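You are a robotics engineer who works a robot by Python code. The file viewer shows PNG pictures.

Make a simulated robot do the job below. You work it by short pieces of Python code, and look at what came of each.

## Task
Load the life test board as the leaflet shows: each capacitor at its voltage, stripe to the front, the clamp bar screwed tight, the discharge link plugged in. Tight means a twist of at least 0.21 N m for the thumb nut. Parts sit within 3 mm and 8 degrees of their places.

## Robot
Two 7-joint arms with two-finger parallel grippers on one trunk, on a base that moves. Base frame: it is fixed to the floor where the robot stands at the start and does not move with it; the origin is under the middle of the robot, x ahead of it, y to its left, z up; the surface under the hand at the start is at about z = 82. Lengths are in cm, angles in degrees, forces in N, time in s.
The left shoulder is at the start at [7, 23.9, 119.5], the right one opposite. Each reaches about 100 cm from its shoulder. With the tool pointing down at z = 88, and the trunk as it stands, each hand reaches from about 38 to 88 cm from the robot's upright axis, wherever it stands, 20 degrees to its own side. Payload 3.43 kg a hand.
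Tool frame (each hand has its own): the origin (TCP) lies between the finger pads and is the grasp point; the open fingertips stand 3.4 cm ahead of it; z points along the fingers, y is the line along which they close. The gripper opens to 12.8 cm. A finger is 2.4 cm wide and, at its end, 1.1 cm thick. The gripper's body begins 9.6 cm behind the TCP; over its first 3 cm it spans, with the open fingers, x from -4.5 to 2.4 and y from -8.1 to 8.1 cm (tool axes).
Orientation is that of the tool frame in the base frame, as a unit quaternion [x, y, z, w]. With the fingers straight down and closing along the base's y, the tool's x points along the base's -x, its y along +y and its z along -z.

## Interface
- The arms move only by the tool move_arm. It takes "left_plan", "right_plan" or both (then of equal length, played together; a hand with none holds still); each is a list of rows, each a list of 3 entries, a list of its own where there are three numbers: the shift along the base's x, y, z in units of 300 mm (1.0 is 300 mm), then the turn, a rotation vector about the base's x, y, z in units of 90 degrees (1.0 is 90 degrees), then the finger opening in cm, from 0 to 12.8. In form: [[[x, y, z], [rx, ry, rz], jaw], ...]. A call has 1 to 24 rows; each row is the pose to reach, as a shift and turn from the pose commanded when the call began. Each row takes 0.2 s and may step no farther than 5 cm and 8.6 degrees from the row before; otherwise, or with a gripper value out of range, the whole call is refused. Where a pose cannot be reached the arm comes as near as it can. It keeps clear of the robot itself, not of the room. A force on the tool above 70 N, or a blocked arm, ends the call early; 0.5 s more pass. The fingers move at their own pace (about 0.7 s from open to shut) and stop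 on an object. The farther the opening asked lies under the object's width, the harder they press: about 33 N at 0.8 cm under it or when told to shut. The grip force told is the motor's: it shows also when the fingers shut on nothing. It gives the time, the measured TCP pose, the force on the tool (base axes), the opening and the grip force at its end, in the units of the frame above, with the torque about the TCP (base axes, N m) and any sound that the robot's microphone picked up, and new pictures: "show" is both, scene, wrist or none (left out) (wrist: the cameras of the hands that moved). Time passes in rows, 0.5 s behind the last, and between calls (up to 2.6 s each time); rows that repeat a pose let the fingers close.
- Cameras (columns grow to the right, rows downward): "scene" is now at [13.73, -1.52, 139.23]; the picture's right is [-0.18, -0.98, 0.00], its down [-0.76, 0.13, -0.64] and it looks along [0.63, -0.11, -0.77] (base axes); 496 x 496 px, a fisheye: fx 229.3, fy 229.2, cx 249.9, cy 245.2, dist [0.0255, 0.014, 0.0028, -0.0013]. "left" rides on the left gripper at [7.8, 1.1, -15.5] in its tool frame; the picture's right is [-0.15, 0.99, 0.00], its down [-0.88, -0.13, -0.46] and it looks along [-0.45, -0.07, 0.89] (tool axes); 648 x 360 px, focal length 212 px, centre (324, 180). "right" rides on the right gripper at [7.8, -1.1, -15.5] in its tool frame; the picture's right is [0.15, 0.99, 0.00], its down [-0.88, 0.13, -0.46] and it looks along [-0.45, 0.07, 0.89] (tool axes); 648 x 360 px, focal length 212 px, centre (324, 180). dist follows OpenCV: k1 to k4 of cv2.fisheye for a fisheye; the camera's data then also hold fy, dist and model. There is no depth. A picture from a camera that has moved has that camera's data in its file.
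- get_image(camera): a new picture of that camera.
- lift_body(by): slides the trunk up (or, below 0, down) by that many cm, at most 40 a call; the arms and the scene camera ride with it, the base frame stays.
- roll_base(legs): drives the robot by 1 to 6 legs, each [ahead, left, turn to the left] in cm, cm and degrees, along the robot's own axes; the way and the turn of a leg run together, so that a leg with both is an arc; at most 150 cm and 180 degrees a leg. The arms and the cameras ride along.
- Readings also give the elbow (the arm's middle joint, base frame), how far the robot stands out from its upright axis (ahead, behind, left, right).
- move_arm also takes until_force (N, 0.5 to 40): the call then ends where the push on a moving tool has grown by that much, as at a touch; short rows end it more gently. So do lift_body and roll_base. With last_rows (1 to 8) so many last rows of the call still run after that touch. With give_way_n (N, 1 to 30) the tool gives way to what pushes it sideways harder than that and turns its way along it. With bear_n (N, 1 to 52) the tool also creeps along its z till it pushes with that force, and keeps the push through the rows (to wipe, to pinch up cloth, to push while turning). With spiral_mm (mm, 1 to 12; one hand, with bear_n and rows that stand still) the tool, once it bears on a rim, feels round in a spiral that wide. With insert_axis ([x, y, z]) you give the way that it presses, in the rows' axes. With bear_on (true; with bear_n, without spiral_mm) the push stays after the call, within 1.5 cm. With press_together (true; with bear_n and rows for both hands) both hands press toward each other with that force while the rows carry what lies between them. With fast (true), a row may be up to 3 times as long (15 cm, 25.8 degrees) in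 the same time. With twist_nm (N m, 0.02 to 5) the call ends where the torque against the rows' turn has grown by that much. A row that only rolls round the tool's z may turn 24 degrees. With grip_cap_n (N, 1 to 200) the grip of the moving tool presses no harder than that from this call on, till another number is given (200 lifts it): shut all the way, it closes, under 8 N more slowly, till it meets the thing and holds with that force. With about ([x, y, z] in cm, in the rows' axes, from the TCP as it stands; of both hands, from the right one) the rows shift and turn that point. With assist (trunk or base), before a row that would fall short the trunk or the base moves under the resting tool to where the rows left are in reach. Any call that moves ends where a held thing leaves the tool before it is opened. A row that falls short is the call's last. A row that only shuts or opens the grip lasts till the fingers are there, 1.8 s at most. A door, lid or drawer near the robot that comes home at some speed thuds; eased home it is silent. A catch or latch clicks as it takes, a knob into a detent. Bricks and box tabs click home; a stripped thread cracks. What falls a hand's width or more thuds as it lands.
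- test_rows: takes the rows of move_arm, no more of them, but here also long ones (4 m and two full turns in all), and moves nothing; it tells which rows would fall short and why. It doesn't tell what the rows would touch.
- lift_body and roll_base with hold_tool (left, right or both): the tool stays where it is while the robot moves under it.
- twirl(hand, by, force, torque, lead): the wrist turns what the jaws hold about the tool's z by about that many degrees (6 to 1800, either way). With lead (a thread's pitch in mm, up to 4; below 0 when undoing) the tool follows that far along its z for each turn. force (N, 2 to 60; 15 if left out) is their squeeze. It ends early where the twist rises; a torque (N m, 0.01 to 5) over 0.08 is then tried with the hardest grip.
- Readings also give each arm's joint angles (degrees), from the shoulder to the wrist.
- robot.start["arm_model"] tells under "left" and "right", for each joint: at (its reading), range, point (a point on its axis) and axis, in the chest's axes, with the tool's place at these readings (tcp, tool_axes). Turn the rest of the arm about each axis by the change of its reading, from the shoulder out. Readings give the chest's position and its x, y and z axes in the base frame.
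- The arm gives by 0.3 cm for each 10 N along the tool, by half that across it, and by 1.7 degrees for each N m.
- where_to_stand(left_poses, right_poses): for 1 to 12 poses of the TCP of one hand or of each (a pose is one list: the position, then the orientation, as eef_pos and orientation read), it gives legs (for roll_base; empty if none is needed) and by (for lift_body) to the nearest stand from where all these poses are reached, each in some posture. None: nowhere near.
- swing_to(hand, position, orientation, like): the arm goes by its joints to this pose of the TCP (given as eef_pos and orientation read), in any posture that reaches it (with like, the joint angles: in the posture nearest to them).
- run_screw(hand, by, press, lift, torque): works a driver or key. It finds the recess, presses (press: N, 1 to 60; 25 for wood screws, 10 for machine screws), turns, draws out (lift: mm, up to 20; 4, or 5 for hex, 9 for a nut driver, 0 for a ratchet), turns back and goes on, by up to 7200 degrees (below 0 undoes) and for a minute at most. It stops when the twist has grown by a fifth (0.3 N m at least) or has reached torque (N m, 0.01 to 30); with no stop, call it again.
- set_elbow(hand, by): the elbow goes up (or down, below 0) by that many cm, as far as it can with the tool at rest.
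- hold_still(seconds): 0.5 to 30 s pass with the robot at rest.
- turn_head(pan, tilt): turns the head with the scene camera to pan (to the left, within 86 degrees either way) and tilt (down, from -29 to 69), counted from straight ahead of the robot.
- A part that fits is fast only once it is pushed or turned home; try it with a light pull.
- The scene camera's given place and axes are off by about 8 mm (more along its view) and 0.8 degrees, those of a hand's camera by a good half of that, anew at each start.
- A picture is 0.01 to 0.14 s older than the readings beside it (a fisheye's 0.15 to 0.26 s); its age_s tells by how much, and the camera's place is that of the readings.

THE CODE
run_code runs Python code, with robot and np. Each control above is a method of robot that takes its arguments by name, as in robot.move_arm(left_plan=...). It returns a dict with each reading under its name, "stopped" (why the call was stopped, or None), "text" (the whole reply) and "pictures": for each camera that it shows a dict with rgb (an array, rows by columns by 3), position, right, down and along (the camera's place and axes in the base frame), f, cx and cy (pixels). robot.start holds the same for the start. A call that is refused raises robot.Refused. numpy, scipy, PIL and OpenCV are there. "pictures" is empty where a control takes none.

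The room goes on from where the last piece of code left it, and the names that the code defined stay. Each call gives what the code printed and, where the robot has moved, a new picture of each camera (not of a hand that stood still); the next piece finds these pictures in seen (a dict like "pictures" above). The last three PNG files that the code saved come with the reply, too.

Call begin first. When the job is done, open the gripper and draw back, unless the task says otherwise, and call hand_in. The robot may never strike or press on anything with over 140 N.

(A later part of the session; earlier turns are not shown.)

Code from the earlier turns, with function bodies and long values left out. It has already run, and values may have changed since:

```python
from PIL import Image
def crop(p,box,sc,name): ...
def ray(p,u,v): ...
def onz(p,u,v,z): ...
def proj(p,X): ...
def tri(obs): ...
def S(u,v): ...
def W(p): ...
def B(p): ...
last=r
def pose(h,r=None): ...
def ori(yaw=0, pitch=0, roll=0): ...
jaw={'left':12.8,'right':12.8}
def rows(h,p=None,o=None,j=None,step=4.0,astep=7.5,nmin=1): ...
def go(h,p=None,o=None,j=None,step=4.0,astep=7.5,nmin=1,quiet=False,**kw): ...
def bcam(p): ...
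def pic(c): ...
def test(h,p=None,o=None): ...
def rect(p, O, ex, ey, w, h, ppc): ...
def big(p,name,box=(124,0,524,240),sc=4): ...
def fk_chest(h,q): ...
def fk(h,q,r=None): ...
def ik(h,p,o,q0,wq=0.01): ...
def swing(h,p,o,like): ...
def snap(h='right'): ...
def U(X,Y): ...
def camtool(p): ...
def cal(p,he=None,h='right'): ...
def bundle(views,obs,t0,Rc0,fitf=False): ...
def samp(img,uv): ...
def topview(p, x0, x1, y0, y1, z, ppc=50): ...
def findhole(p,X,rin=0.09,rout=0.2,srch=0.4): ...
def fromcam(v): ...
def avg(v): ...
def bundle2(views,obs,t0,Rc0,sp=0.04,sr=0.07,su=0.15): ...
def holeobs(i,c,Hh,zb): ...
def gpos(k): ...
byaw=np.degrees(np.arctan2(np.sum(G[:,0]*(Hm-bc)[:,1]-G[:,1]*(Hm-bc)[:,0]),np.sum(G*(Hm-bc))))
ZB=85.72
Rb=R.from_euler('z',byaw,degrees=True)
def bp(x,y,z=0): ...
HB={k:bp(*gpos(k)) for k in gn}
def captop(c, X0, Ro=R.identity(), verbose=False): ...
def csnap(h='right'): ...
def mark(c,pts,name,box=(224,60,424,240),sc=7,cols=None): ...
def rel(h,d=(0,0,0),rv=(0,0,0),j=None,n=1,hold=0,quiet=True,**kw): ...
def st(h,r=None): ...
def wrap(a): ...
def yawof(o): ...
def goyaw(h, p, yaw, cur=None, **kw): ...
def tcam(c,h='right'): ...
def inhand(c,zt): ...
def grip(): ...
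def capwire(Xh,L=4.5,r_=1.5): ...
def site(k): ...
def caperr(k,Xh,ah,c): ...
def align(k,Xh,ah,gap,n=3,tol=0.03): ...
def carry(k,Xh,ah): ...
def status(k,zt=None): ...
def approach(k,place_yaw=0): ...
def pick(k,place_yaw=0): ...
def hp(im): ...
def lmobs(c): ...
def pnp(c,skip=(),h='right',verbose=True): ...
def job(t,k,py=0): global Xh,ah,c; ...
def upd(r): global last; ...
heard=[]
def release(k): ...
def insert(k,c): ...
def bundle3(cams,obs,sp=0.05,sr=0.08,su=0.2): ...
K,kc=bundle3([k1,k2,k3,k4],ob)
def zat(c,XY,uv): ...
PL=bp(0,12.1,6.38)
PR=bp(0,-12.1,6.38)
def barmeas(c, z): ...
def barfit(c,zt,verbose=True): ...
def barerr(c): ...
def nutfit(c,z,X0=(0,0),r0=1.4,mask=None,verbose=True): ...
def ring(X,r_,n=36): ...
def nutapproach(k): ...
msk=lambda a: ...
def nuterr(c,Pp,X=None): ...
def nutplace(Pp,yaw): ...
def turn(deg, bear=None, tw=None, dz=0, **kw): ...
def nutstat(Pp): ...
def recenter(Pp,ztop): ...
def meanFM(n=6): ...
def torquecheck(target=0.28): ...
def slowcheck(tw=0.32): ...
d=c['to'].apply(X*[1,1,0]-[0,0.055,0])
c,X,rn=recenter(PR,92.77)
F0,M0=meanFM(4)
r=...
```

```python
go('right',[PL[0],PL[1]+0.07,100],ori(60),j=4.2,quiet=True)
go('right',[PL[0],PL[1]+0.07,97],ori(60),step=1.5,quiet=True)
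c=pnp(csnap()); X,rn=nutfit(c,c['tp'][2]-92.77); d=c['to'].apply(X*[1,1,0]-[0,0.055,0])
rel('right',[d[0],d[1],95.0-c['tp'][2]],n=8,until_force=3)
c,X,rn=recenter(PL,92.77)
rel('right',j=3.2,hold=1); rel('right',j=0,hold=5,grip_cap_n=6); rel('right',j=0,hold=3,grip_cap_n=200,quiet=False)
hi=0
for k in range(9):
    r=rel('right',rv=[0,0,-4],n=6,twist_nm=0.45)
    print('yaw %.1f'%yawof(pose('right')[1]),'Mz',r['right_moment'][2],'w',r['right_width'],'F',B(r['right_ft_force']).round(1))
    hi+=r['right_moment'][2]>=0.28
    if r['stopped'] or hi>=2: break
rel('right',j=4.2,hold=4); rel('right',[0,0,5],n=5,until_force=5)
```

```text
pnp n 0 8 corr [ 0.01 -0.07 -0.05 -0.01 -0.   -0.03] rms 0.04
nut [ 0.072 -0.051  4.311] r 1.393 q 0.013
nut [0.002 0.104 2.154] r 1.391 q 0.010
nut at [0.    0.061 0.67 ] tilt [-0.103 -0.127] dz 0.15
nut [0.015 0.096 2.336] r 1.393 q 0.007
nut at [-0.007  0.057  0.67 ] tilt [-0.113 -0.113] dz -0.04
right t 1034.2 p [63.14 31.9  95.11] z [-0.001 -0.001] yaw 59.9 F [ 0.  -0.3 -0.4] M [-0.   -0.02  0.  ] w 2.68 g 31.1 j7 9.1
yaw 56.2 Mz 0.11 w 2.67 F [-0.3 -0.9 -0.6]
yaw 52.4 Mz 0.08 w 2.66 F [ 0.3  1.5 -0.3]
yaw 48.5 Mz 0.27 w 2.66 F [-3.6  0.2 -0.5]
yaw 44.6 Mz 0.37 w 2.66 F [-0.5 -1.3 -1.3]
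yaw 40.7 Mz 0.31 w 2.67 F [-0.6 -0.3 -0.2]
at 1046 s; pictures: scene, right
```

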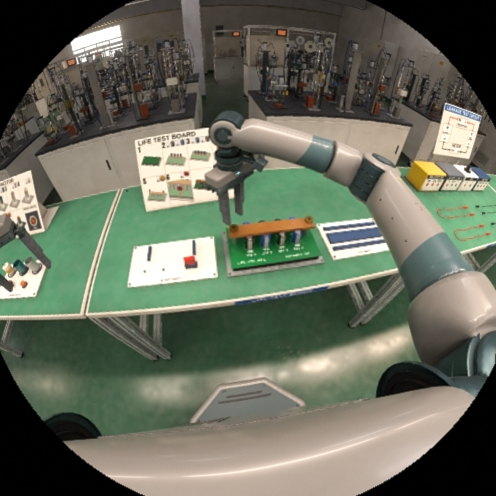

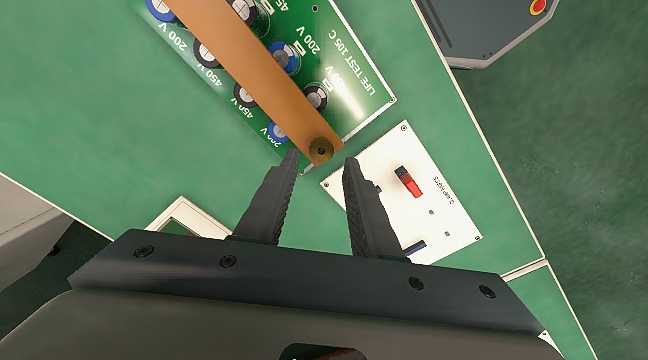

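```python
go('right',[*K['LK'][:2],100],ori(90),j=0,quiet=True)
go('right',[*K['LK'][:2],92],ori(90),step=2.5,quiet=True)
rel('right',[0,0,-1.6],n=16,until_force=2.5)
c=csnap(); print('touch',c['tp']); ZL=c['tp'][2]-3.22
rel('right',[0,0,1.0],n=2)
rel('right',j=3.4,hold=3)
c=csnap(); zl=c['tp'][2]-ZL
Image.fromarray(np.hstack([topview(tcam(c),-3.5,3.5,-2,2,zl,120),mark(c,[],None,box=(284,120,364,204),sc=10)])).save('a.png')
```

```text
right t 1052.8 p [57.62 46.92 91.11] z [0.007 0.007] yaw 90.1 F [ 0.9 -0.9  0.5] M [-0.03 -0.    0.02] w 0.0 g 25.7 j7 -8.6
   >> stopped in row 15 (right hand): the force on the tool changed by as much as was asked; the commanded pose now lies on the row's line, as far along as the tool got
touch [57.723 46.964 91.08 ]
at 1056 s; pictures: scene, right, a.png
```

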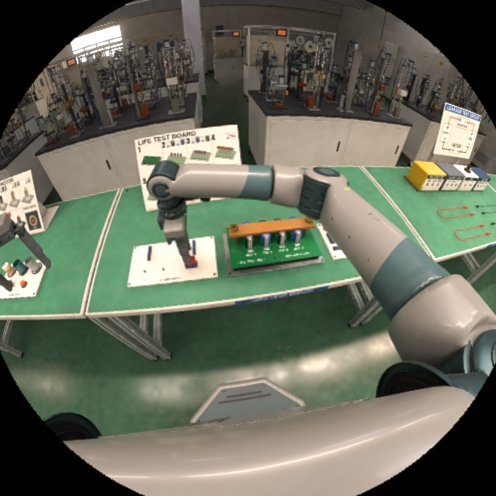

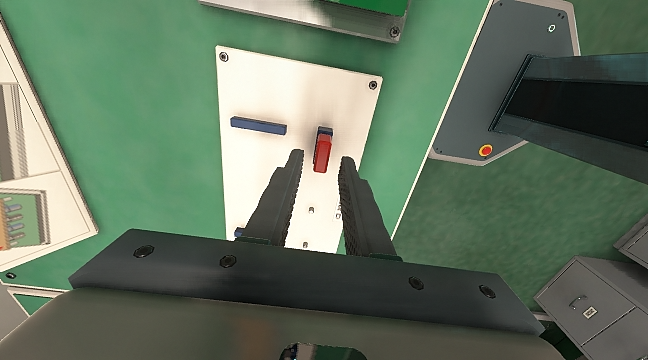

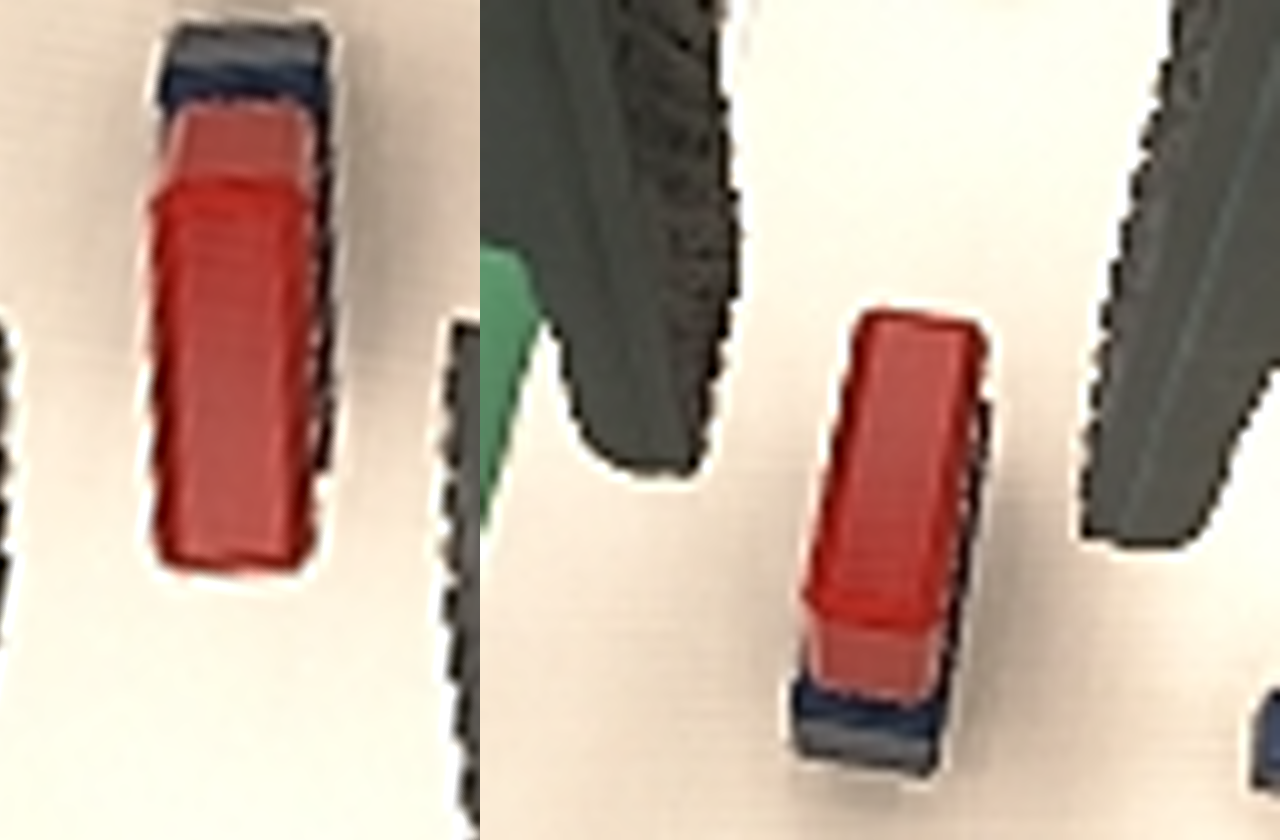

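```python
d=c['to'].apply([0.28,0.0,0]); tl=np.degrees(np.cross(c['to'].apply([0,0,1]),[0,0,-1]))
rel('right',[d[0],d[1],ZL+1.25-c['tp'][2]],tl+[0,0,-0.5],n=10,until_force=3)
c=csnap(); z0=c['tp'][2]; st('right'); print(np.degrees(np.cross(c['to'].apply([0,0,1]),[0,0,-1])))
im0=topview(tcam(c),-3,4,-1.5,1.5,z0-ZL,120)
rel('right',j=1.9,hold=2); rel('right',j=0,hold=5,grip_cap_n=6); rel('right',j=0,hold=3,grip_cap_n=200,quiet=False)
c=csnap(); zl=(z0+c['tp'][2])/2-ZL; print(zl,c['to'].inv().apply([0,0,-1])); im1=topview(tcam(c),-3,4,-1.5,1.5,zl,120)
rel('right',[0,0,2.5],n=12,until_force=12,quiet=False)
rel('right',[0,0,5],n=4,quiet=False)
c=csnap(); cL=c; im2=topview(tcam(c),-3,4,-1.5,1.5,zl,120)
Image.fromarray(np.hstack([im0,im1,im2])).save('a.png'); _=mark(c,[],'b.png')
```

```text
right t 1058.7 p [57.66 46.62 88.99] z [ 0.001 -0.003] yaw 89.5 F [-0.5 -0.3 -0.3] M [-0.   -0.01  0.  ] w 3.38 g 0.2 j7 -8.8
[ 0.148 -0.012  0.   ]
right t 1062.4 p [57.69 46.68 89.11] z [-0.005 -0.004] yaw 89.4 F [-0.3 -0.3  0.6] M [ 0.05 -0.01  0.03] w 1.28 g 32.7 j7 -8.9
1.1671491663375093 [-0.005 -0.004  1.   ]
right t 1066.0 p [57.69 46.6  91.46] z [-0.002 -0.003] yaw 89.4 F [ 0.3  0.1 -0.2] M [ 0.01  0.04 -0.02] w 1.28 g 33.0 j7 -8.4
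right t 1067.2 p [57.57 46.64 96.43] z [-0.005 -0.004] yaw 89.4 F [-0.4 -0.1  0. ] M [-0.01 -0.    0.01] w 1.28 g 33.0 j7 -7.5
at 1068 s; pictures: scene, right, a.png, b.png
```

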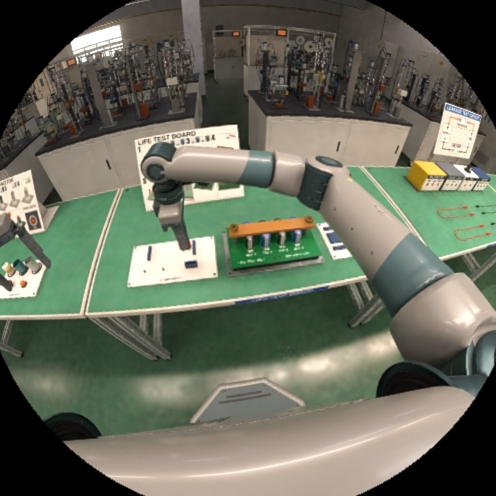

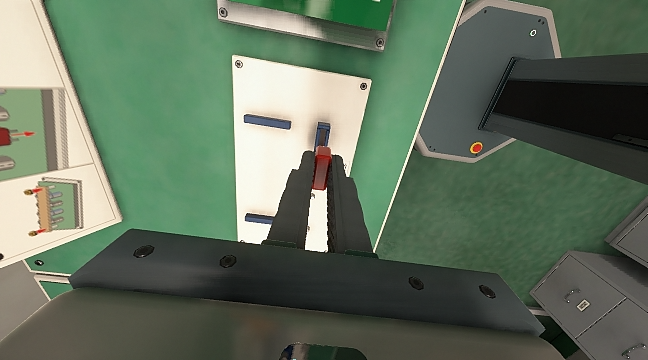

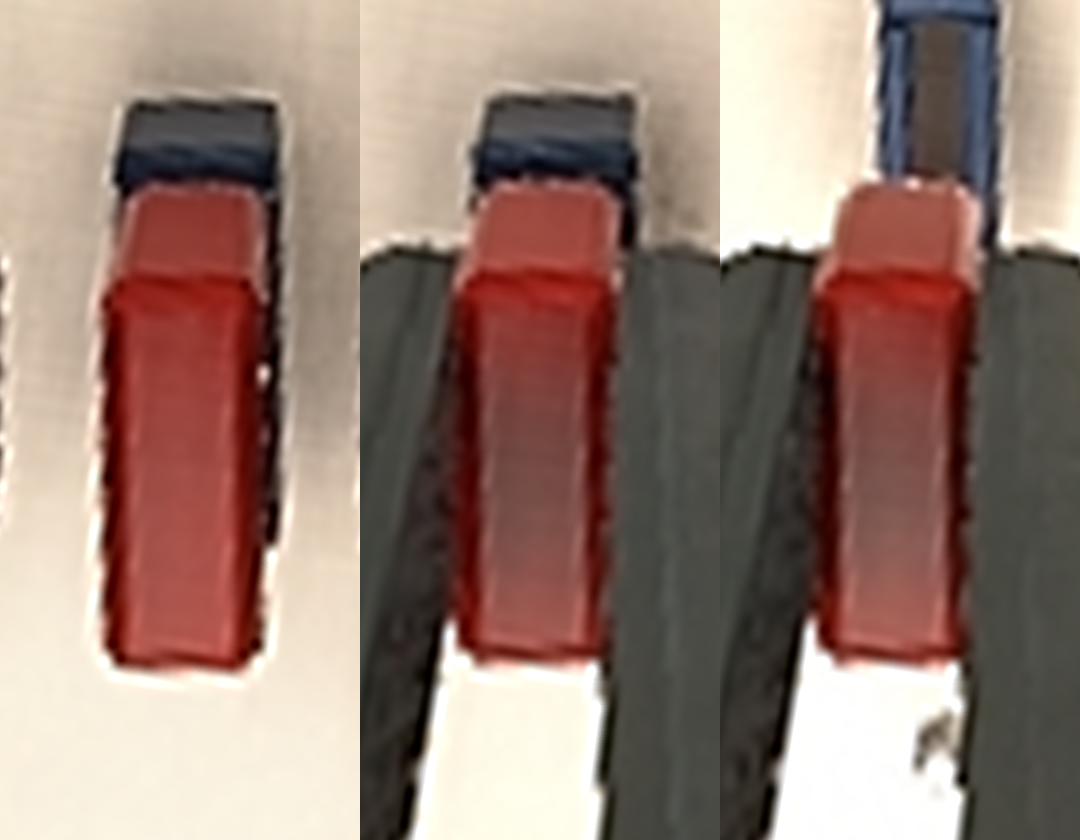

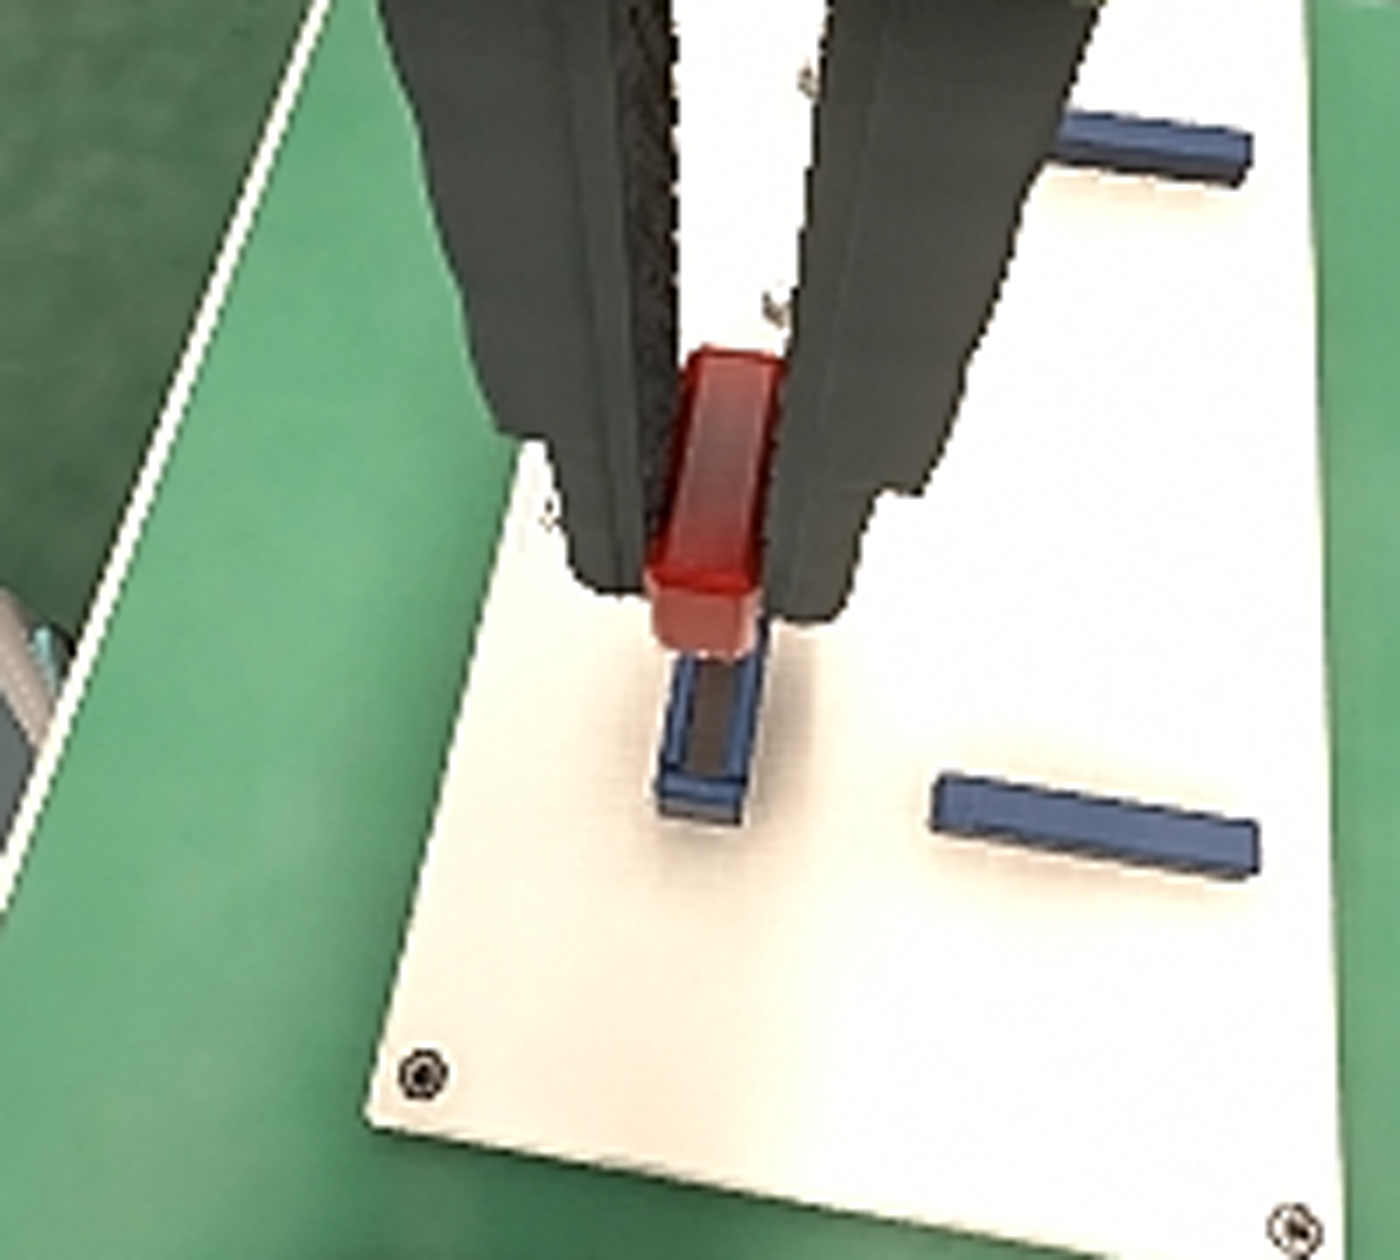

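```python
XL=np.array([0.01,0.055,zl]); HL=2.8; LS=(HB['L1']+HB['L2'])/2
def linkerr(c,pl=1.7):
    b=c['tp']+c['to'].apply(XL+[0,0,HL+pl]); tl=np.degrees(np.cross(c['to'].apply([0,0,1]),[0,0,-1])); d=LS-b
    dy=wrap(90+byaw-yawof(c['to'])); print('err',d[:2],'body gap %.2f'%(pl-d[2]),'yaw %.2f'%dy,'tilt',tl[:2]); return d,tl+[0,0,dy]
go('right',[57,46.6,101],quiet=True)
go('right',[*LS[:2],101],ori(90+byaw),quiet=True)
go('right',[*LS[:2],92.9],ori(90+byaw),step=1,until_force=3)
for it in range(6):
    c=pnp(csnap()); d,rv=linkerr(c); d[2]+=0.7
    if np.hypot(*d[:2])<0.04 and abs(d[2])<0.2 and np.linalg.norm(rv)<0.5: break
    if it<5: rel('right',d,rv if np.linalg.norm(rv)>0.35 else (0,0,0),n=3,about=[0,0,-5.7])
_=mark(c,[HB['L1'],HB['L2']],'a.png')
rel('right',[d[0],d[1],-1.6],n=20,until_force=3,quiet=False)
c=pnp(csnap()); d,rv=linkerr(c)
Image.fromarray(np.hstack([im2,topview(tcam(c),-3,4,-1.5,1.5,zl,120)])).save('b.png')
```

```text
right t 1074.5 p [54.47 19.68 93.1 ] z [ 0.003 -0.002] yaw 89.3 F [-0.  -0.4 -0.5] M [0.05 0.01 0.03] w 1.28 g 33.4 j7 -15.9
pnp n 0 6 corr [ 0.02  0.06  0.01  0.04 -0.    0.01] rms 0.03
err [-0.042  0.048] body gap 3.41 yaw 0.09 tilt [0.119 0.184]
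pnp n 0 5 corr [ 0.05  0.03  0.04  0.   -0.01  0.04] rms 0.04
err [0.022 0.031] body gap 2.35 yaw 0.04 tilt [0.02  0.177]
right t 1079.5 p [54.41 19.81 91.19] z [0.003 0.001] yaw 89.4 F [ 1.  -1.  -0.8] M [-0.04 -0.02  0.03] w 1.28 g 32.7 j7 -16.1
   >> stopped in row 13 (right hand): the force on the tool changed by as much as was asked; the commanded pose now lies on the row's line, as far along as the tool got
pnp n 0 5 corr [ 0.01 -0.07 -0.05 -0.   -0.    0.01] rms 0.03
err [-0.009  0.117] body gap 1.58 yaw 0.06 tilt [0.186 0.191]
at 1080 s; pictures: scene, right, a.png, b.png
```

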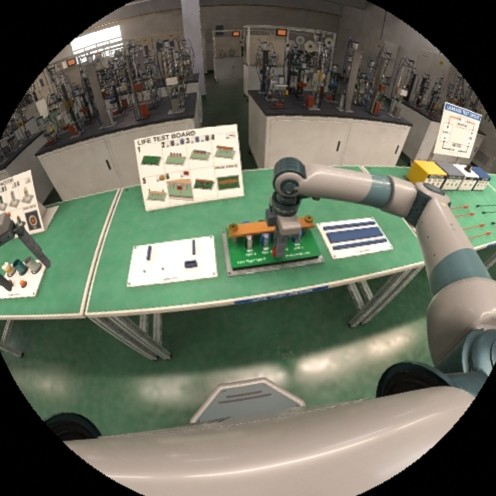

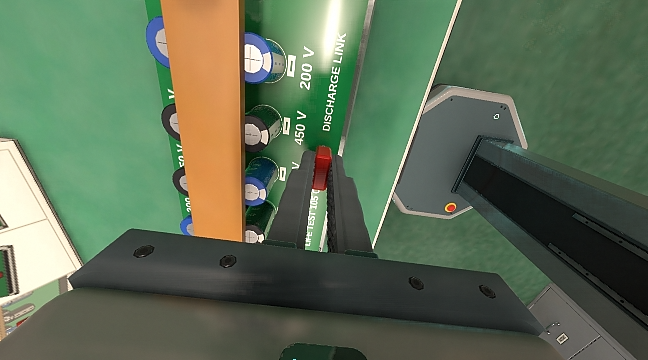

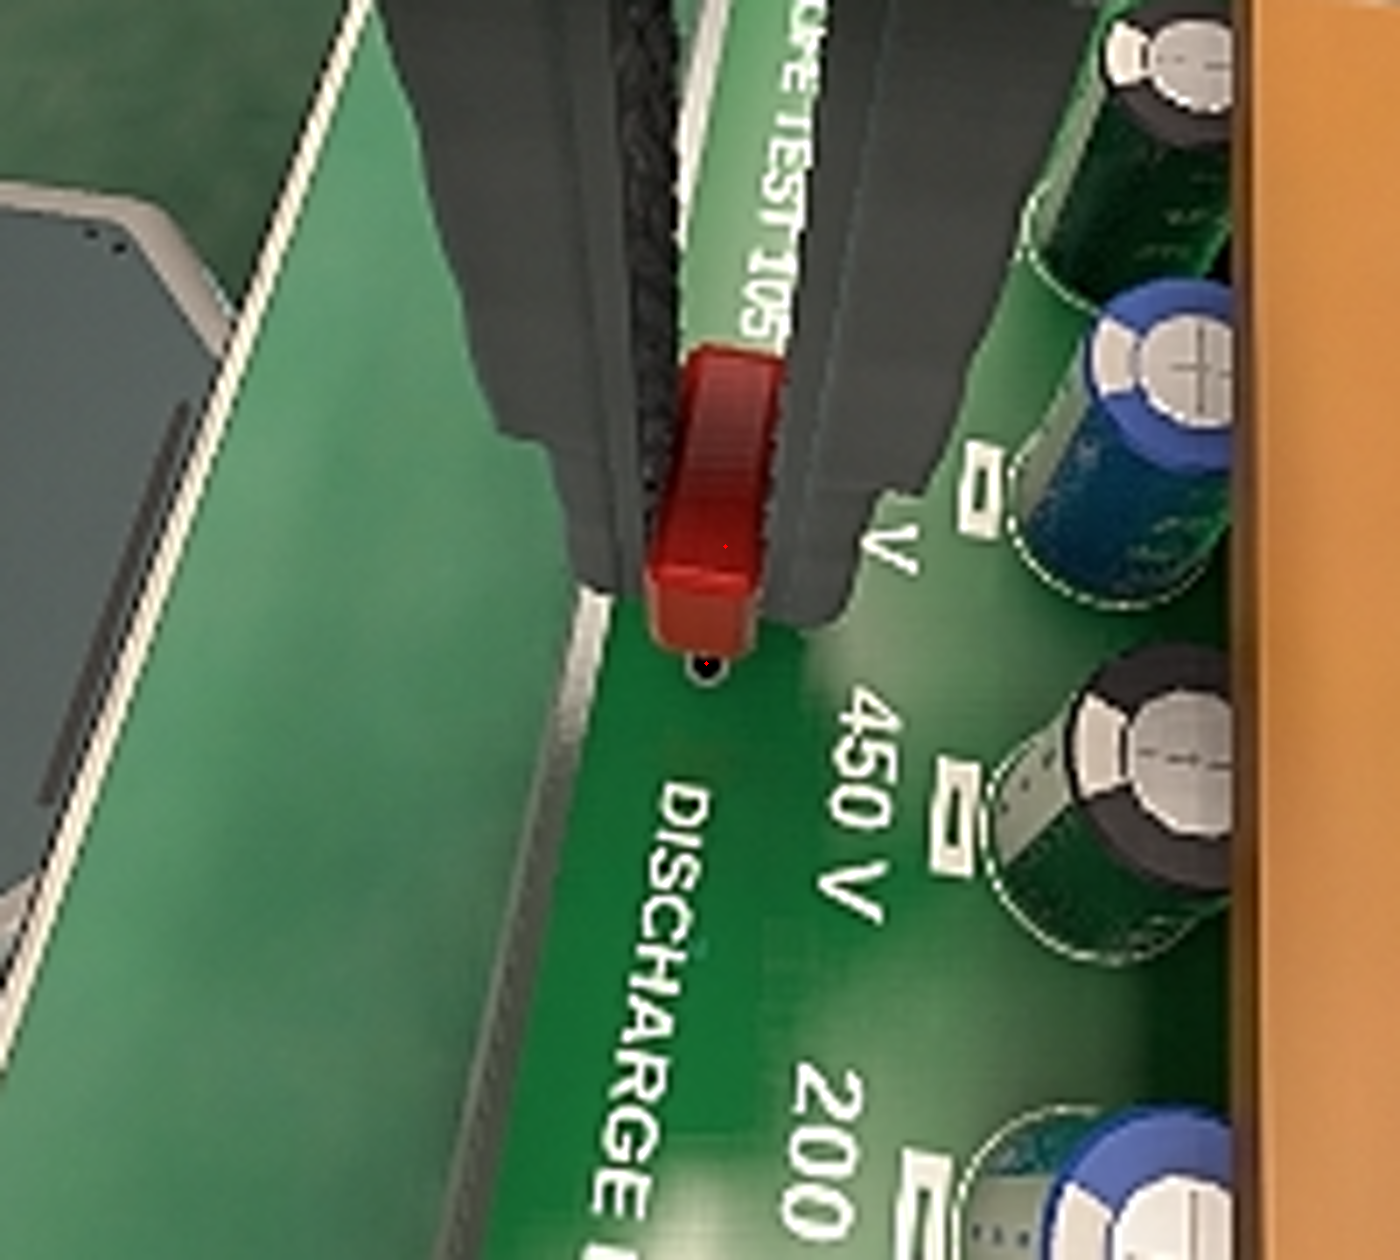

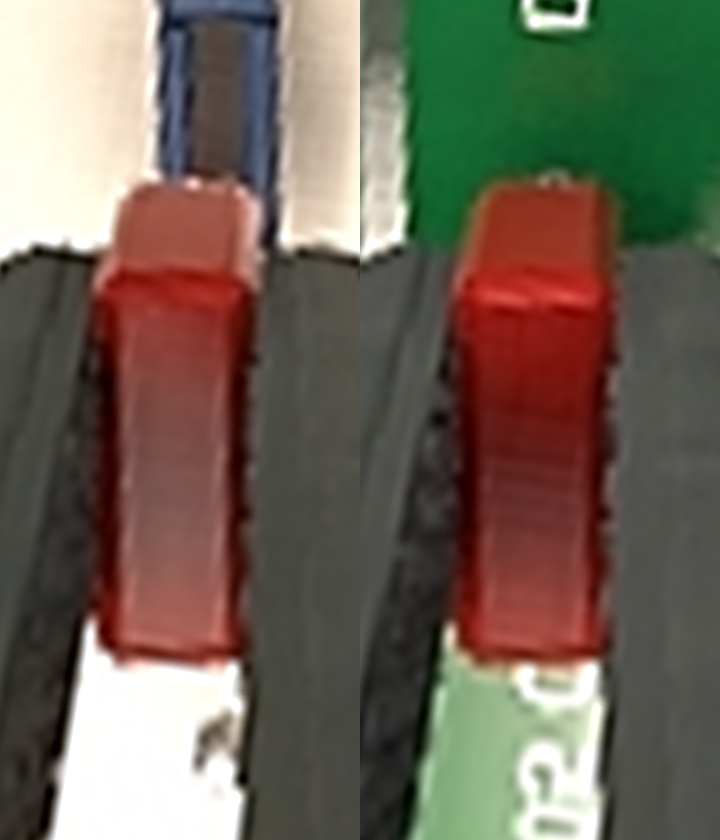

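```python
rel('right',[0,0,0.35],n=2)
for it in range(4):
    c=pnp(csnap(),verbose=False); d,rv=linkerr(c)
    if np.hypot(*d[:2])<0.035: break
    rel('right',[d[0],d[1],0],n=2)
rel('right',[0,0,-0.8],n=10,until_force=3,quiet=False)
c=pnp(csnap(),verbose=False); d,rv=linkerr(c)
rel('right',[d[0]*0.5,d[1]*0.5,-0.9],n=12,until_force=8,quiet=False)
c=pnp(csnap(),verbose=False); d,rv=linkerr(c)
```

```text
err [-0.001 -0.001] body gap 1.94 yaw 0.05 tilt [-0.022  0.172]
right t 1083.1 p [54.42 19.69 91.4 ] z [ 0.004 -0.001] yaw 89.4 F [ 0.4 -0.9  1.2] M [-0.02 -0.02 -0.01] w 1.28 g 33.4 j7 -16.1
   >> stopped in row 6 (right hand): the force on the tool changed by as much as was asked; the commanded pose now lies on the row's line, as far along as the tool got
err [0.016 0.094] body gap 1.78 yaw 0.05 tilt [-0.035  0.175]
right t 1086.3 p [54.35 19.74 90.67] z [ 0.001 -0.006] yaw 89.4 F [-0.3 -3.1  4.4] M [-0.19  0.01  0.02] w 1.28 g 33.4 j7 -16.2
err [-0.01   0.111] body gap 1.05 yaw 0.03 tilt [0.342 0.095]
at 1087 s; pictures: scene, right
```

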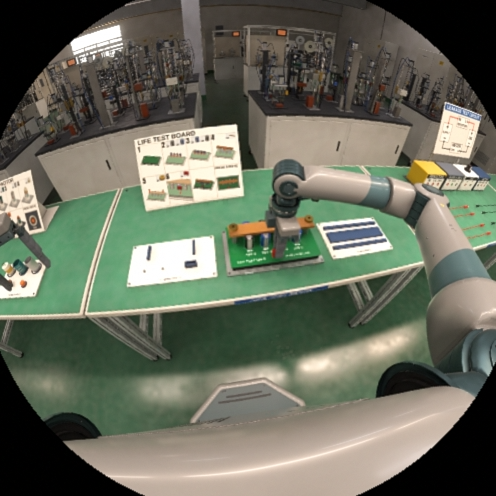

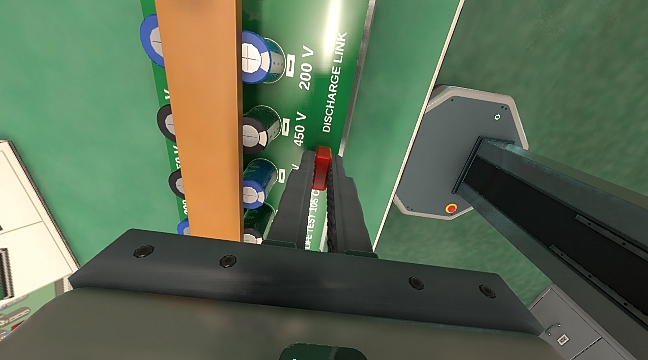

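```python
heard.clear()
rel('right',[0,-0.15,-0.6],n=8,until_force=14,quiet=False)
c=pnp(csnap(),verbose=False); d,rv=linkerr(c)
rel('right',[0,0,-1.3],n=18,until_force=18,quiet=False)
c=pnp(csnap(),verbose=False); d,rv=linkerr(c)
Image.fromarray(np.hstack([im2,topview(tcam(c),-3,4,-1.5,1.5,zl,120)])).save('b.png')
```

```text
right t 1088.5 p [54.49 19.73 90.34] z [ 0.008 -0.003] yaw 89.3 F [ 0.5 -1.9  9.4] M [-0.16  0.01  0.02] w 1.28 g 33.6 j7 -16.4
err [-0.021  0.11 ] body gap 0.71 yaw 0.07 tilt [0.094 0.38 ]
   ** 1093.5 heard: snap
right t 1093.5 p [54.42 19.8  89.86] z [ 0.001 -0.003] yaw 89.6 F [-1.5 -1.7  2.4] M [-0.13  0.07 -0.01] w 1.28 g 32.8 j7 -16.7
   >> heard: snap
   >> stopped in row 18 (right hand): the force on the tool changed by as much as was asked; the commanded pose now lies on the row's line, as far along as the tool got
err [-0.016  0.112] body gap 0.19 yaw -0.00 tilt [0.133 0.02 ]
at 1094 s; pictures: scene, right, b.png
```

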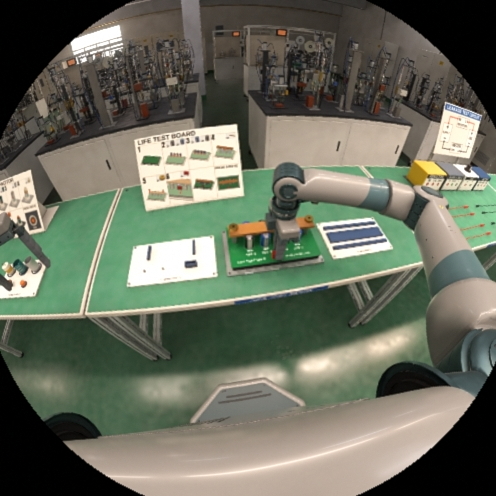

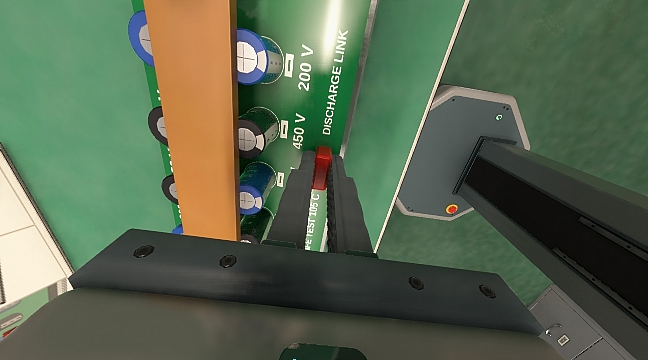

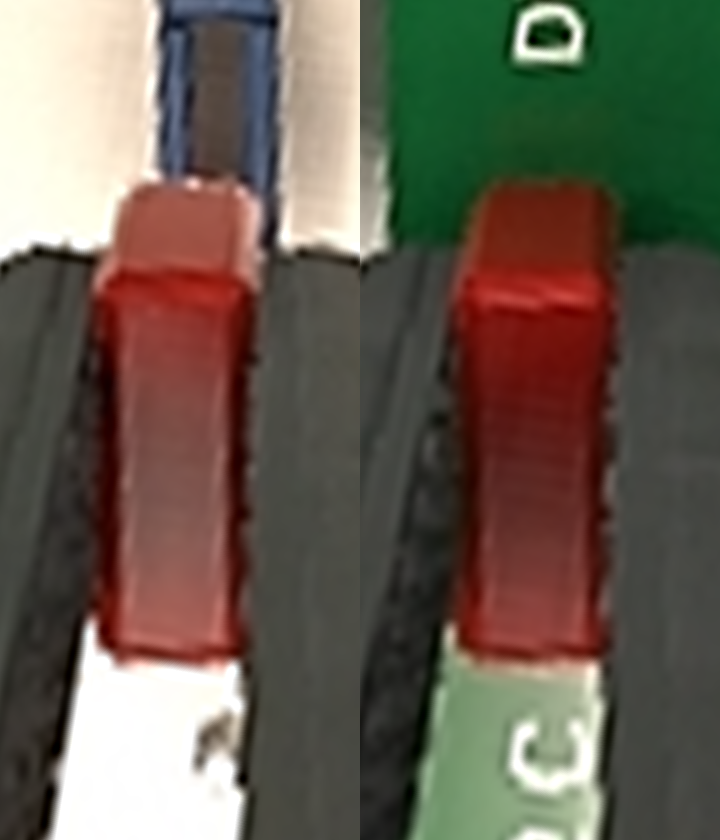

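```python
rel('right',[0,0,-0.8],n=12,until_force=18,quiet=False)
c=pnp(csnap(),verbose=False); d,rv=linkerr(c)
fz=B(last['right_ft_force'])[2]
if fz>3: rel('right',[0,0,(fz-2)*0.04],n=4,quiet=False)
rel('right',j=2.8,hold=4); rel('right',[0,0,10],n=8,until_force=5,quiet=False)
go('right',[58,20,104],ori(0),j=12.8,quiet=True)
go('right',[65,20,100],ori(0),quiet=True)
cT=pnp(csnap()); big(cT,'a.png')
go('right',[56,20,104],ori(0,30),quiet=True)
go('right',[55,20,98],ori(0,58),until_force=5)
cF=csnap(); big(cF,'b.png',box=(164,0,484,170),sc=5)
```

```text
right t 1097.2 p [54.42 19.8  89.86] z [-0.001 -0.002] yaw 89.4 F [-1.4 -0.8  2.7] M [-0.07  0.07 -0.02] w 1.28 g 32.8 j7 -16.7
   >> stopped in row 12 (right hand): the force on the tool changed by as much as was asked; the commanded pose now lies on the row's line, as far along as the tool got
err [-0.022  0.111] body gap 0.18 yaw 0.07 tilt [0.121 0.013]
right t 1103.6 p [54.4  19.77 99.82] z [ 0.001 -0.003] yaw 89.4 F [ 0.3 -0.9  0. ] M [-0.03 -0.   -0.03] w 2.78 g 0.0 j7 -15.0
pnp n 0 10 corr [ 0.05 -0.03 -0.01 -0.01 -0.03  0.07] rms 0.02
right t 1112.9 p [55.12 19.99 98.12] z [0.844 0.003] yaw -0.0 F [ 0.2  1.6 -0.8] M [0.01 0.04 0.02] w 12.77 g 0.1 j7 95.9
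at 1113 s; pictures: scene, right, a.png, b.png
```

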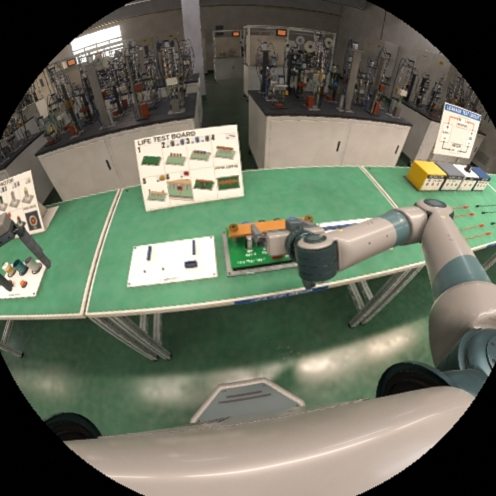

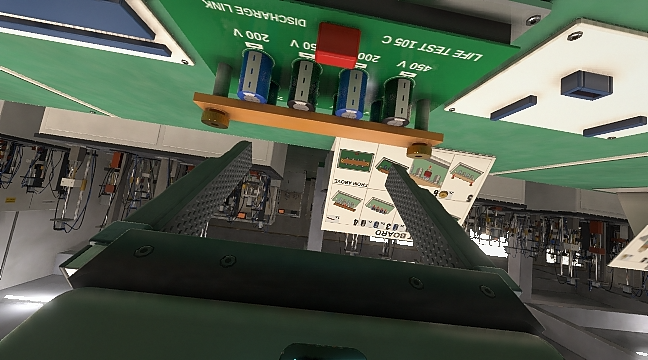

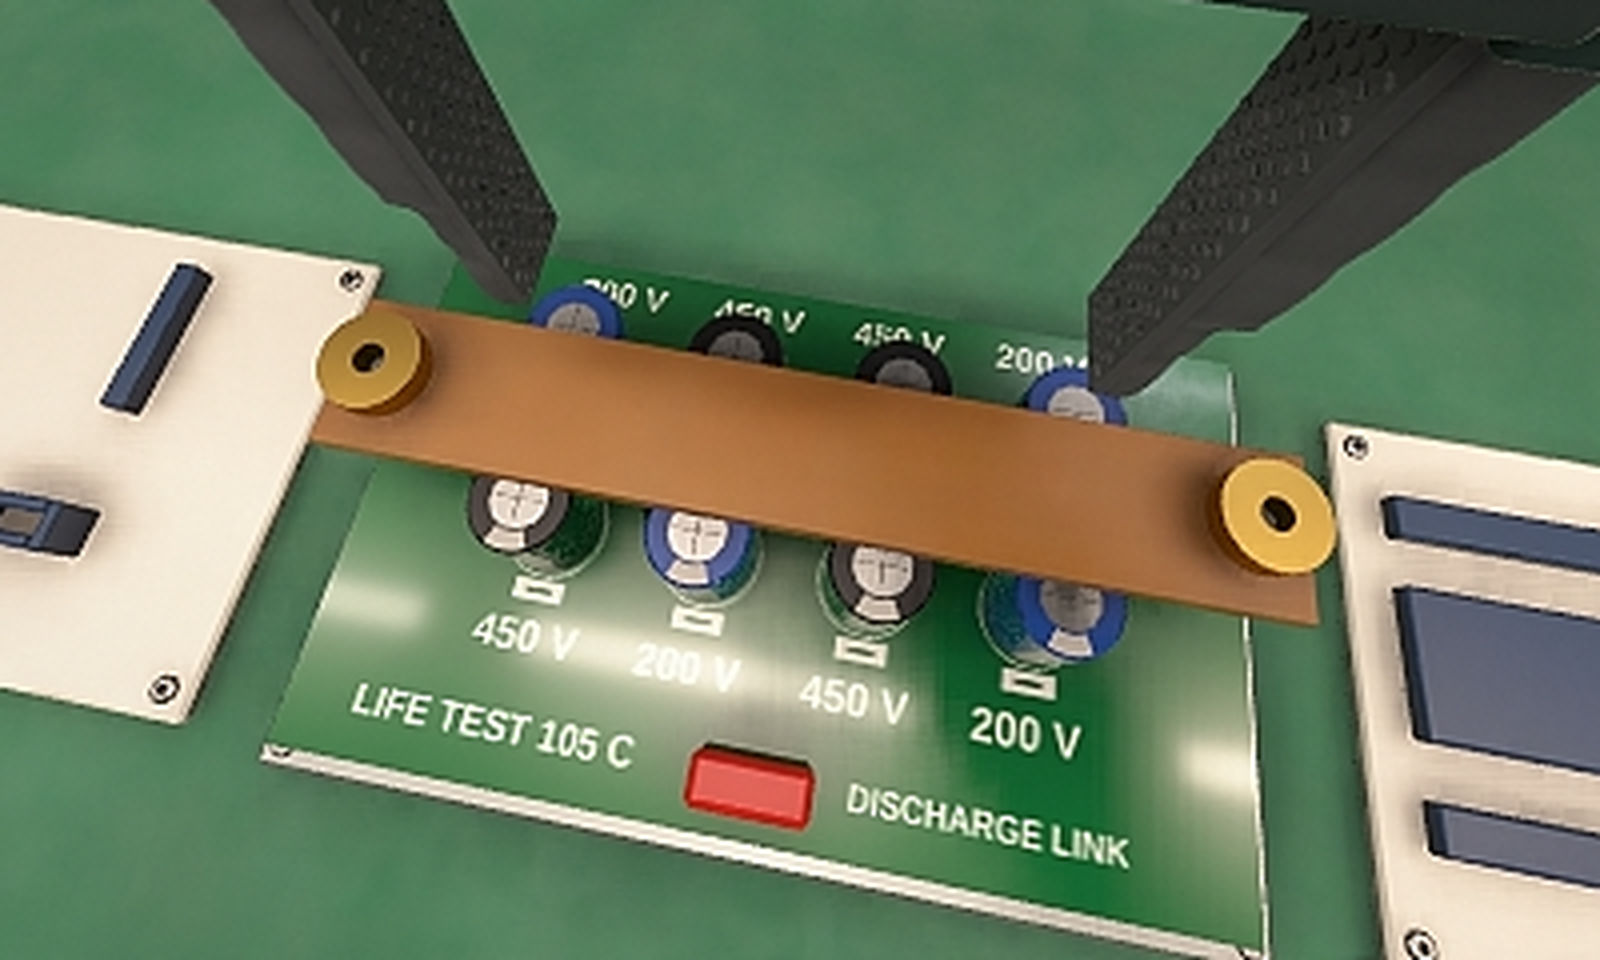

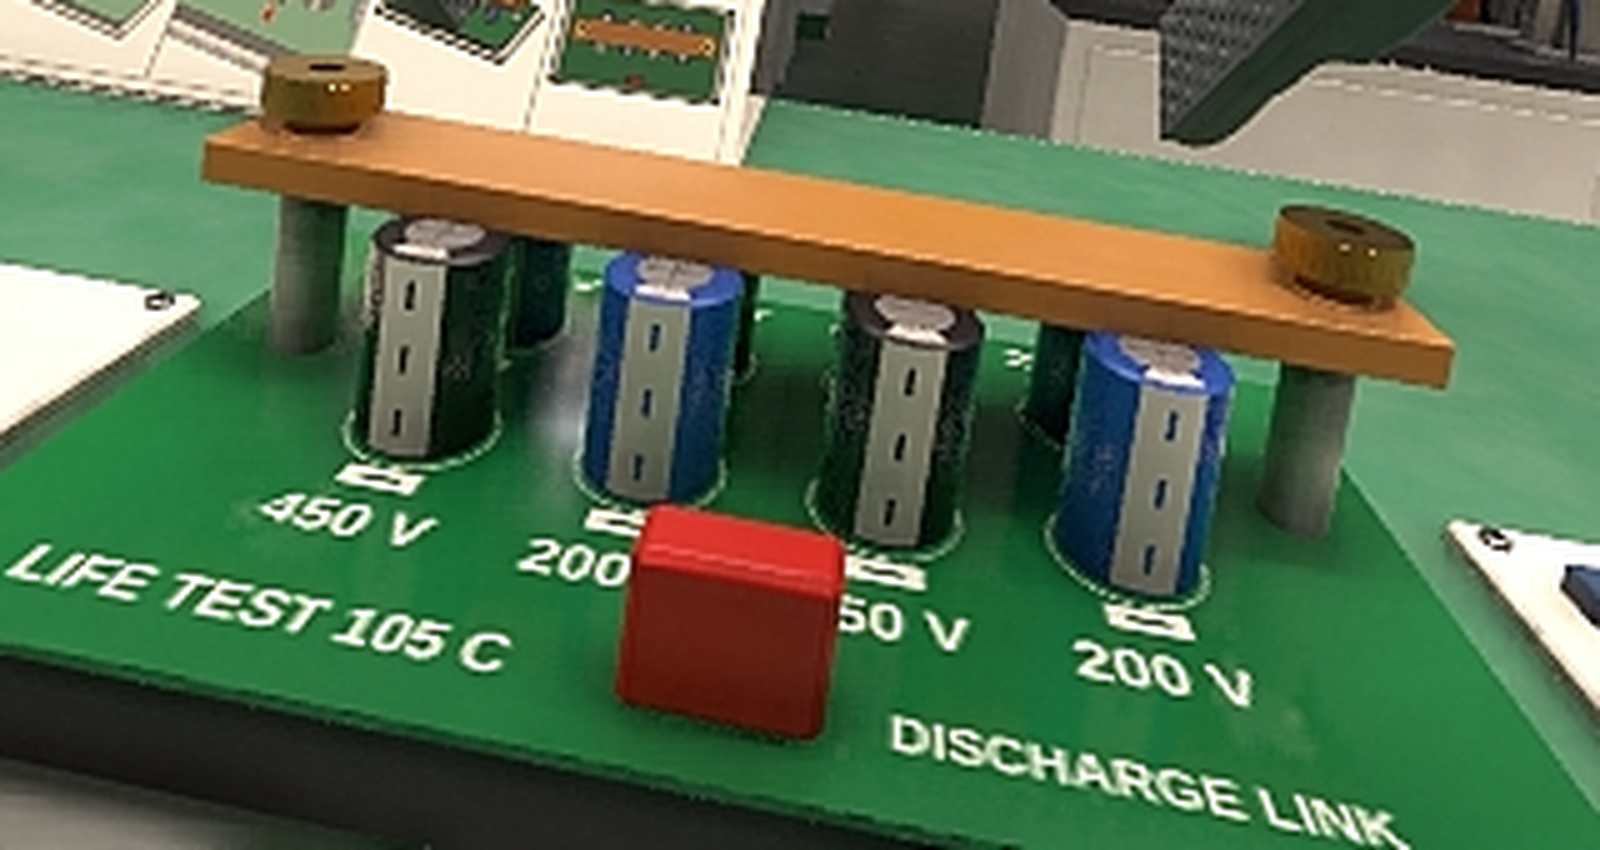

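```python
cF2=pnp(cF)
def U2(X,Y): return (484-X/5,170-Y/5)
for xy in [(640,706),(720,724),(800,740)]:
    e=onz(cF2,*U2(*xy),ZB); print('link foot',Rb.inv().apply(e-LS).round(2))
print('link top',Rb.inv().apply(tri([(cT,*U(750,789)),(cF2,*U2(740,537))])[0]-LS).round(2))
print('nuts',tri([(cT,*U(368,357)),(cF2,*U2(325,67))])[0]-PL,tri([(cT,*U(1278,513)),(cF2,*U2(1345,228))])[0]-PR)
print('bar corners',[Rb.inv().apply(onz(cT,*U(*q),91.35)-bp(0,0)).round(2) for q in [(308,439),(1317,623),(374,299),(1301,456)]])
go('right',[52,12,110],ori(0,30),quiet=True)
go('right',[48,0,114],ori(0,0),j=12.8); st('left')
p=robot.get_image(camera='scene')['pictures']['scene']; crop(p,(100,110,420,310),4,'a.png')
```

```text
pnp n 0 9 corr [ 0.04 -0.03 -0.03 -0.03 -0.03  0.01] rms 0.03
link foot [-0.45  1.28  0.  ]
link foot [-0.49 -0.03  0.  ]
link foot [-0.49 -1.32  0.  ]
link top [0.02 0.04 2.81]
nuts [0.021 0.113 0.648] [ 0.026 -0.081  0.625]
bar corners [array([-2.17, 13.68,  5.63]), array([ -2.24, -13.63,   5.63]), array([ 2.16, 13.56,  5.63]), array([  2.07, -13.65,   5.63])]
right t 1114.5 p [55.18 19.81 98.15] z [0.84  0.001] yaw -0.1 F [ 0.7 -0.   0.3] M [-0.03  0.03 -0.03] w 12.77 g 0.1 j7 95.8
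   >> right hand out of reach, approached as far as the arm can: row 1 (row 1: joint 4 at its end (1 is at the shoulder); short by 3.1 cm and 7.0 degrees)
left t 1114.5 p [ 44.82  88.23 107.97] z [-0.002 -0.001] yaw 25.0 F [-0.  -0.4 -0.5] M [-0.    0.01 -0.01] w 12.79 g 0.0 j7 58.0
   >> right hand out of reach, approached as far as the arm can: row 1 (row 1: joint 4 at its end (1 is at the shoulder); short by 3.1 cm and 7.0 degrees)
at 1114 s; pictures: scene, a.png
```

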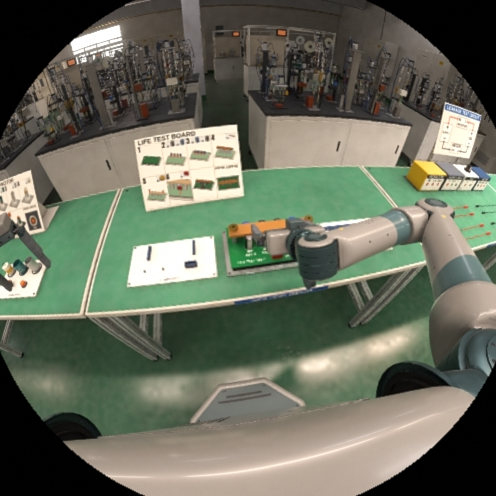

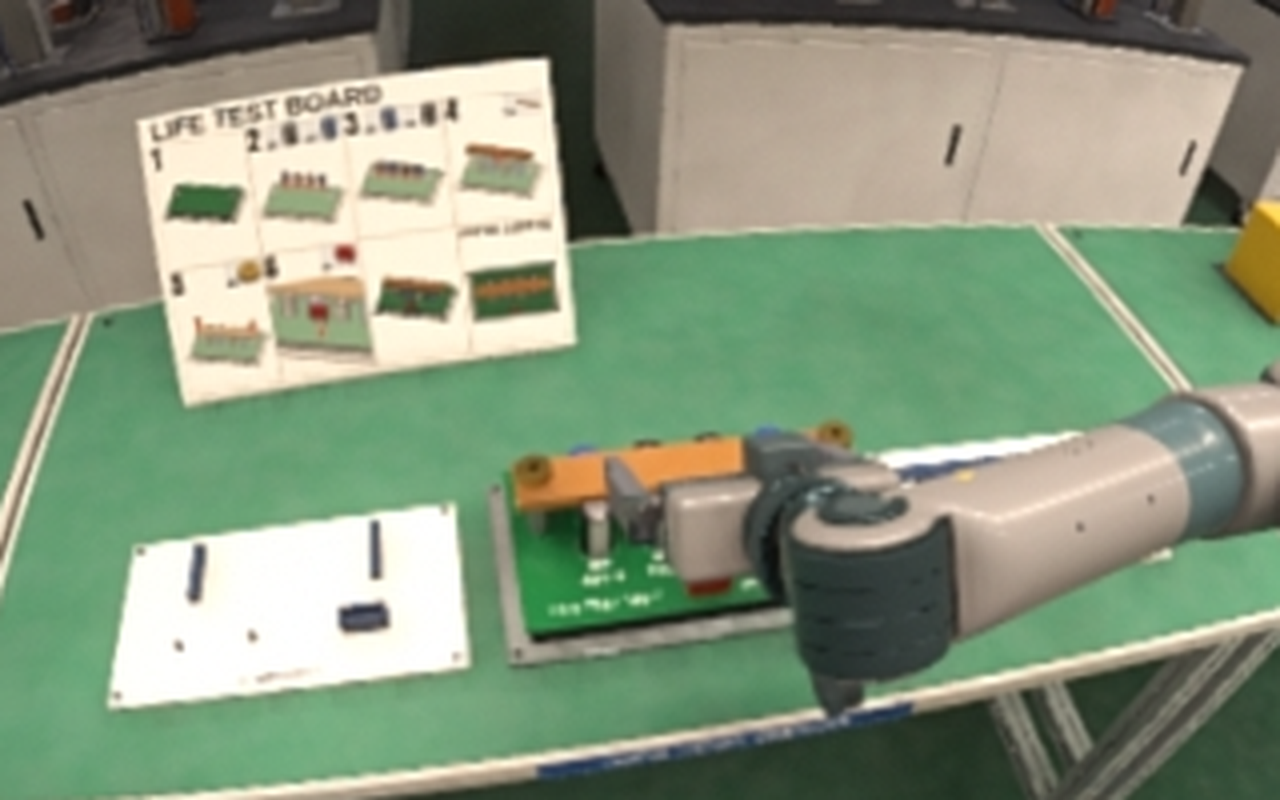

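```python
test('right',[60,19,108],ori(0,40))
go('right',[60,19,108],ori(0,40))
go('right',[58,0,114],ori(0,10))
go('right',[52,-8,114],ori(0,10))
p=robot.get_image(camera='scene')['pictures']['scene']; crop(p,(100,110,420,310),4,'a.png')
```

```text
every row is in reach
right t 1115.6 p [ 59.97  19.15 107.99] z [ 0.641 -0.002] yaw 0.0 F [0.2 0.3 0. ] M [ 0.01  0.   -0.01] w 12.77 g 0.2 j7 83.6
right t 1117.4 p [ 58.13  -0.11 113.89] z [0.174 0.008] yaw 0.5 F [-0.8 -0.4  0.6] M [-0.   -0.01  0.02] w 12.77 g 0.1 j7 47.6
right t 1118.6 p [ 51.94  -8.07 113.94] z [ 0.176 -0.005] yaw -0.3 F [-0.3 -0.5  0.3] M [-0.01 -0.02  0.01] w 12.77 g 0.0 j7 41.2
at 1119 s; pictures: scene, right, a.png
```

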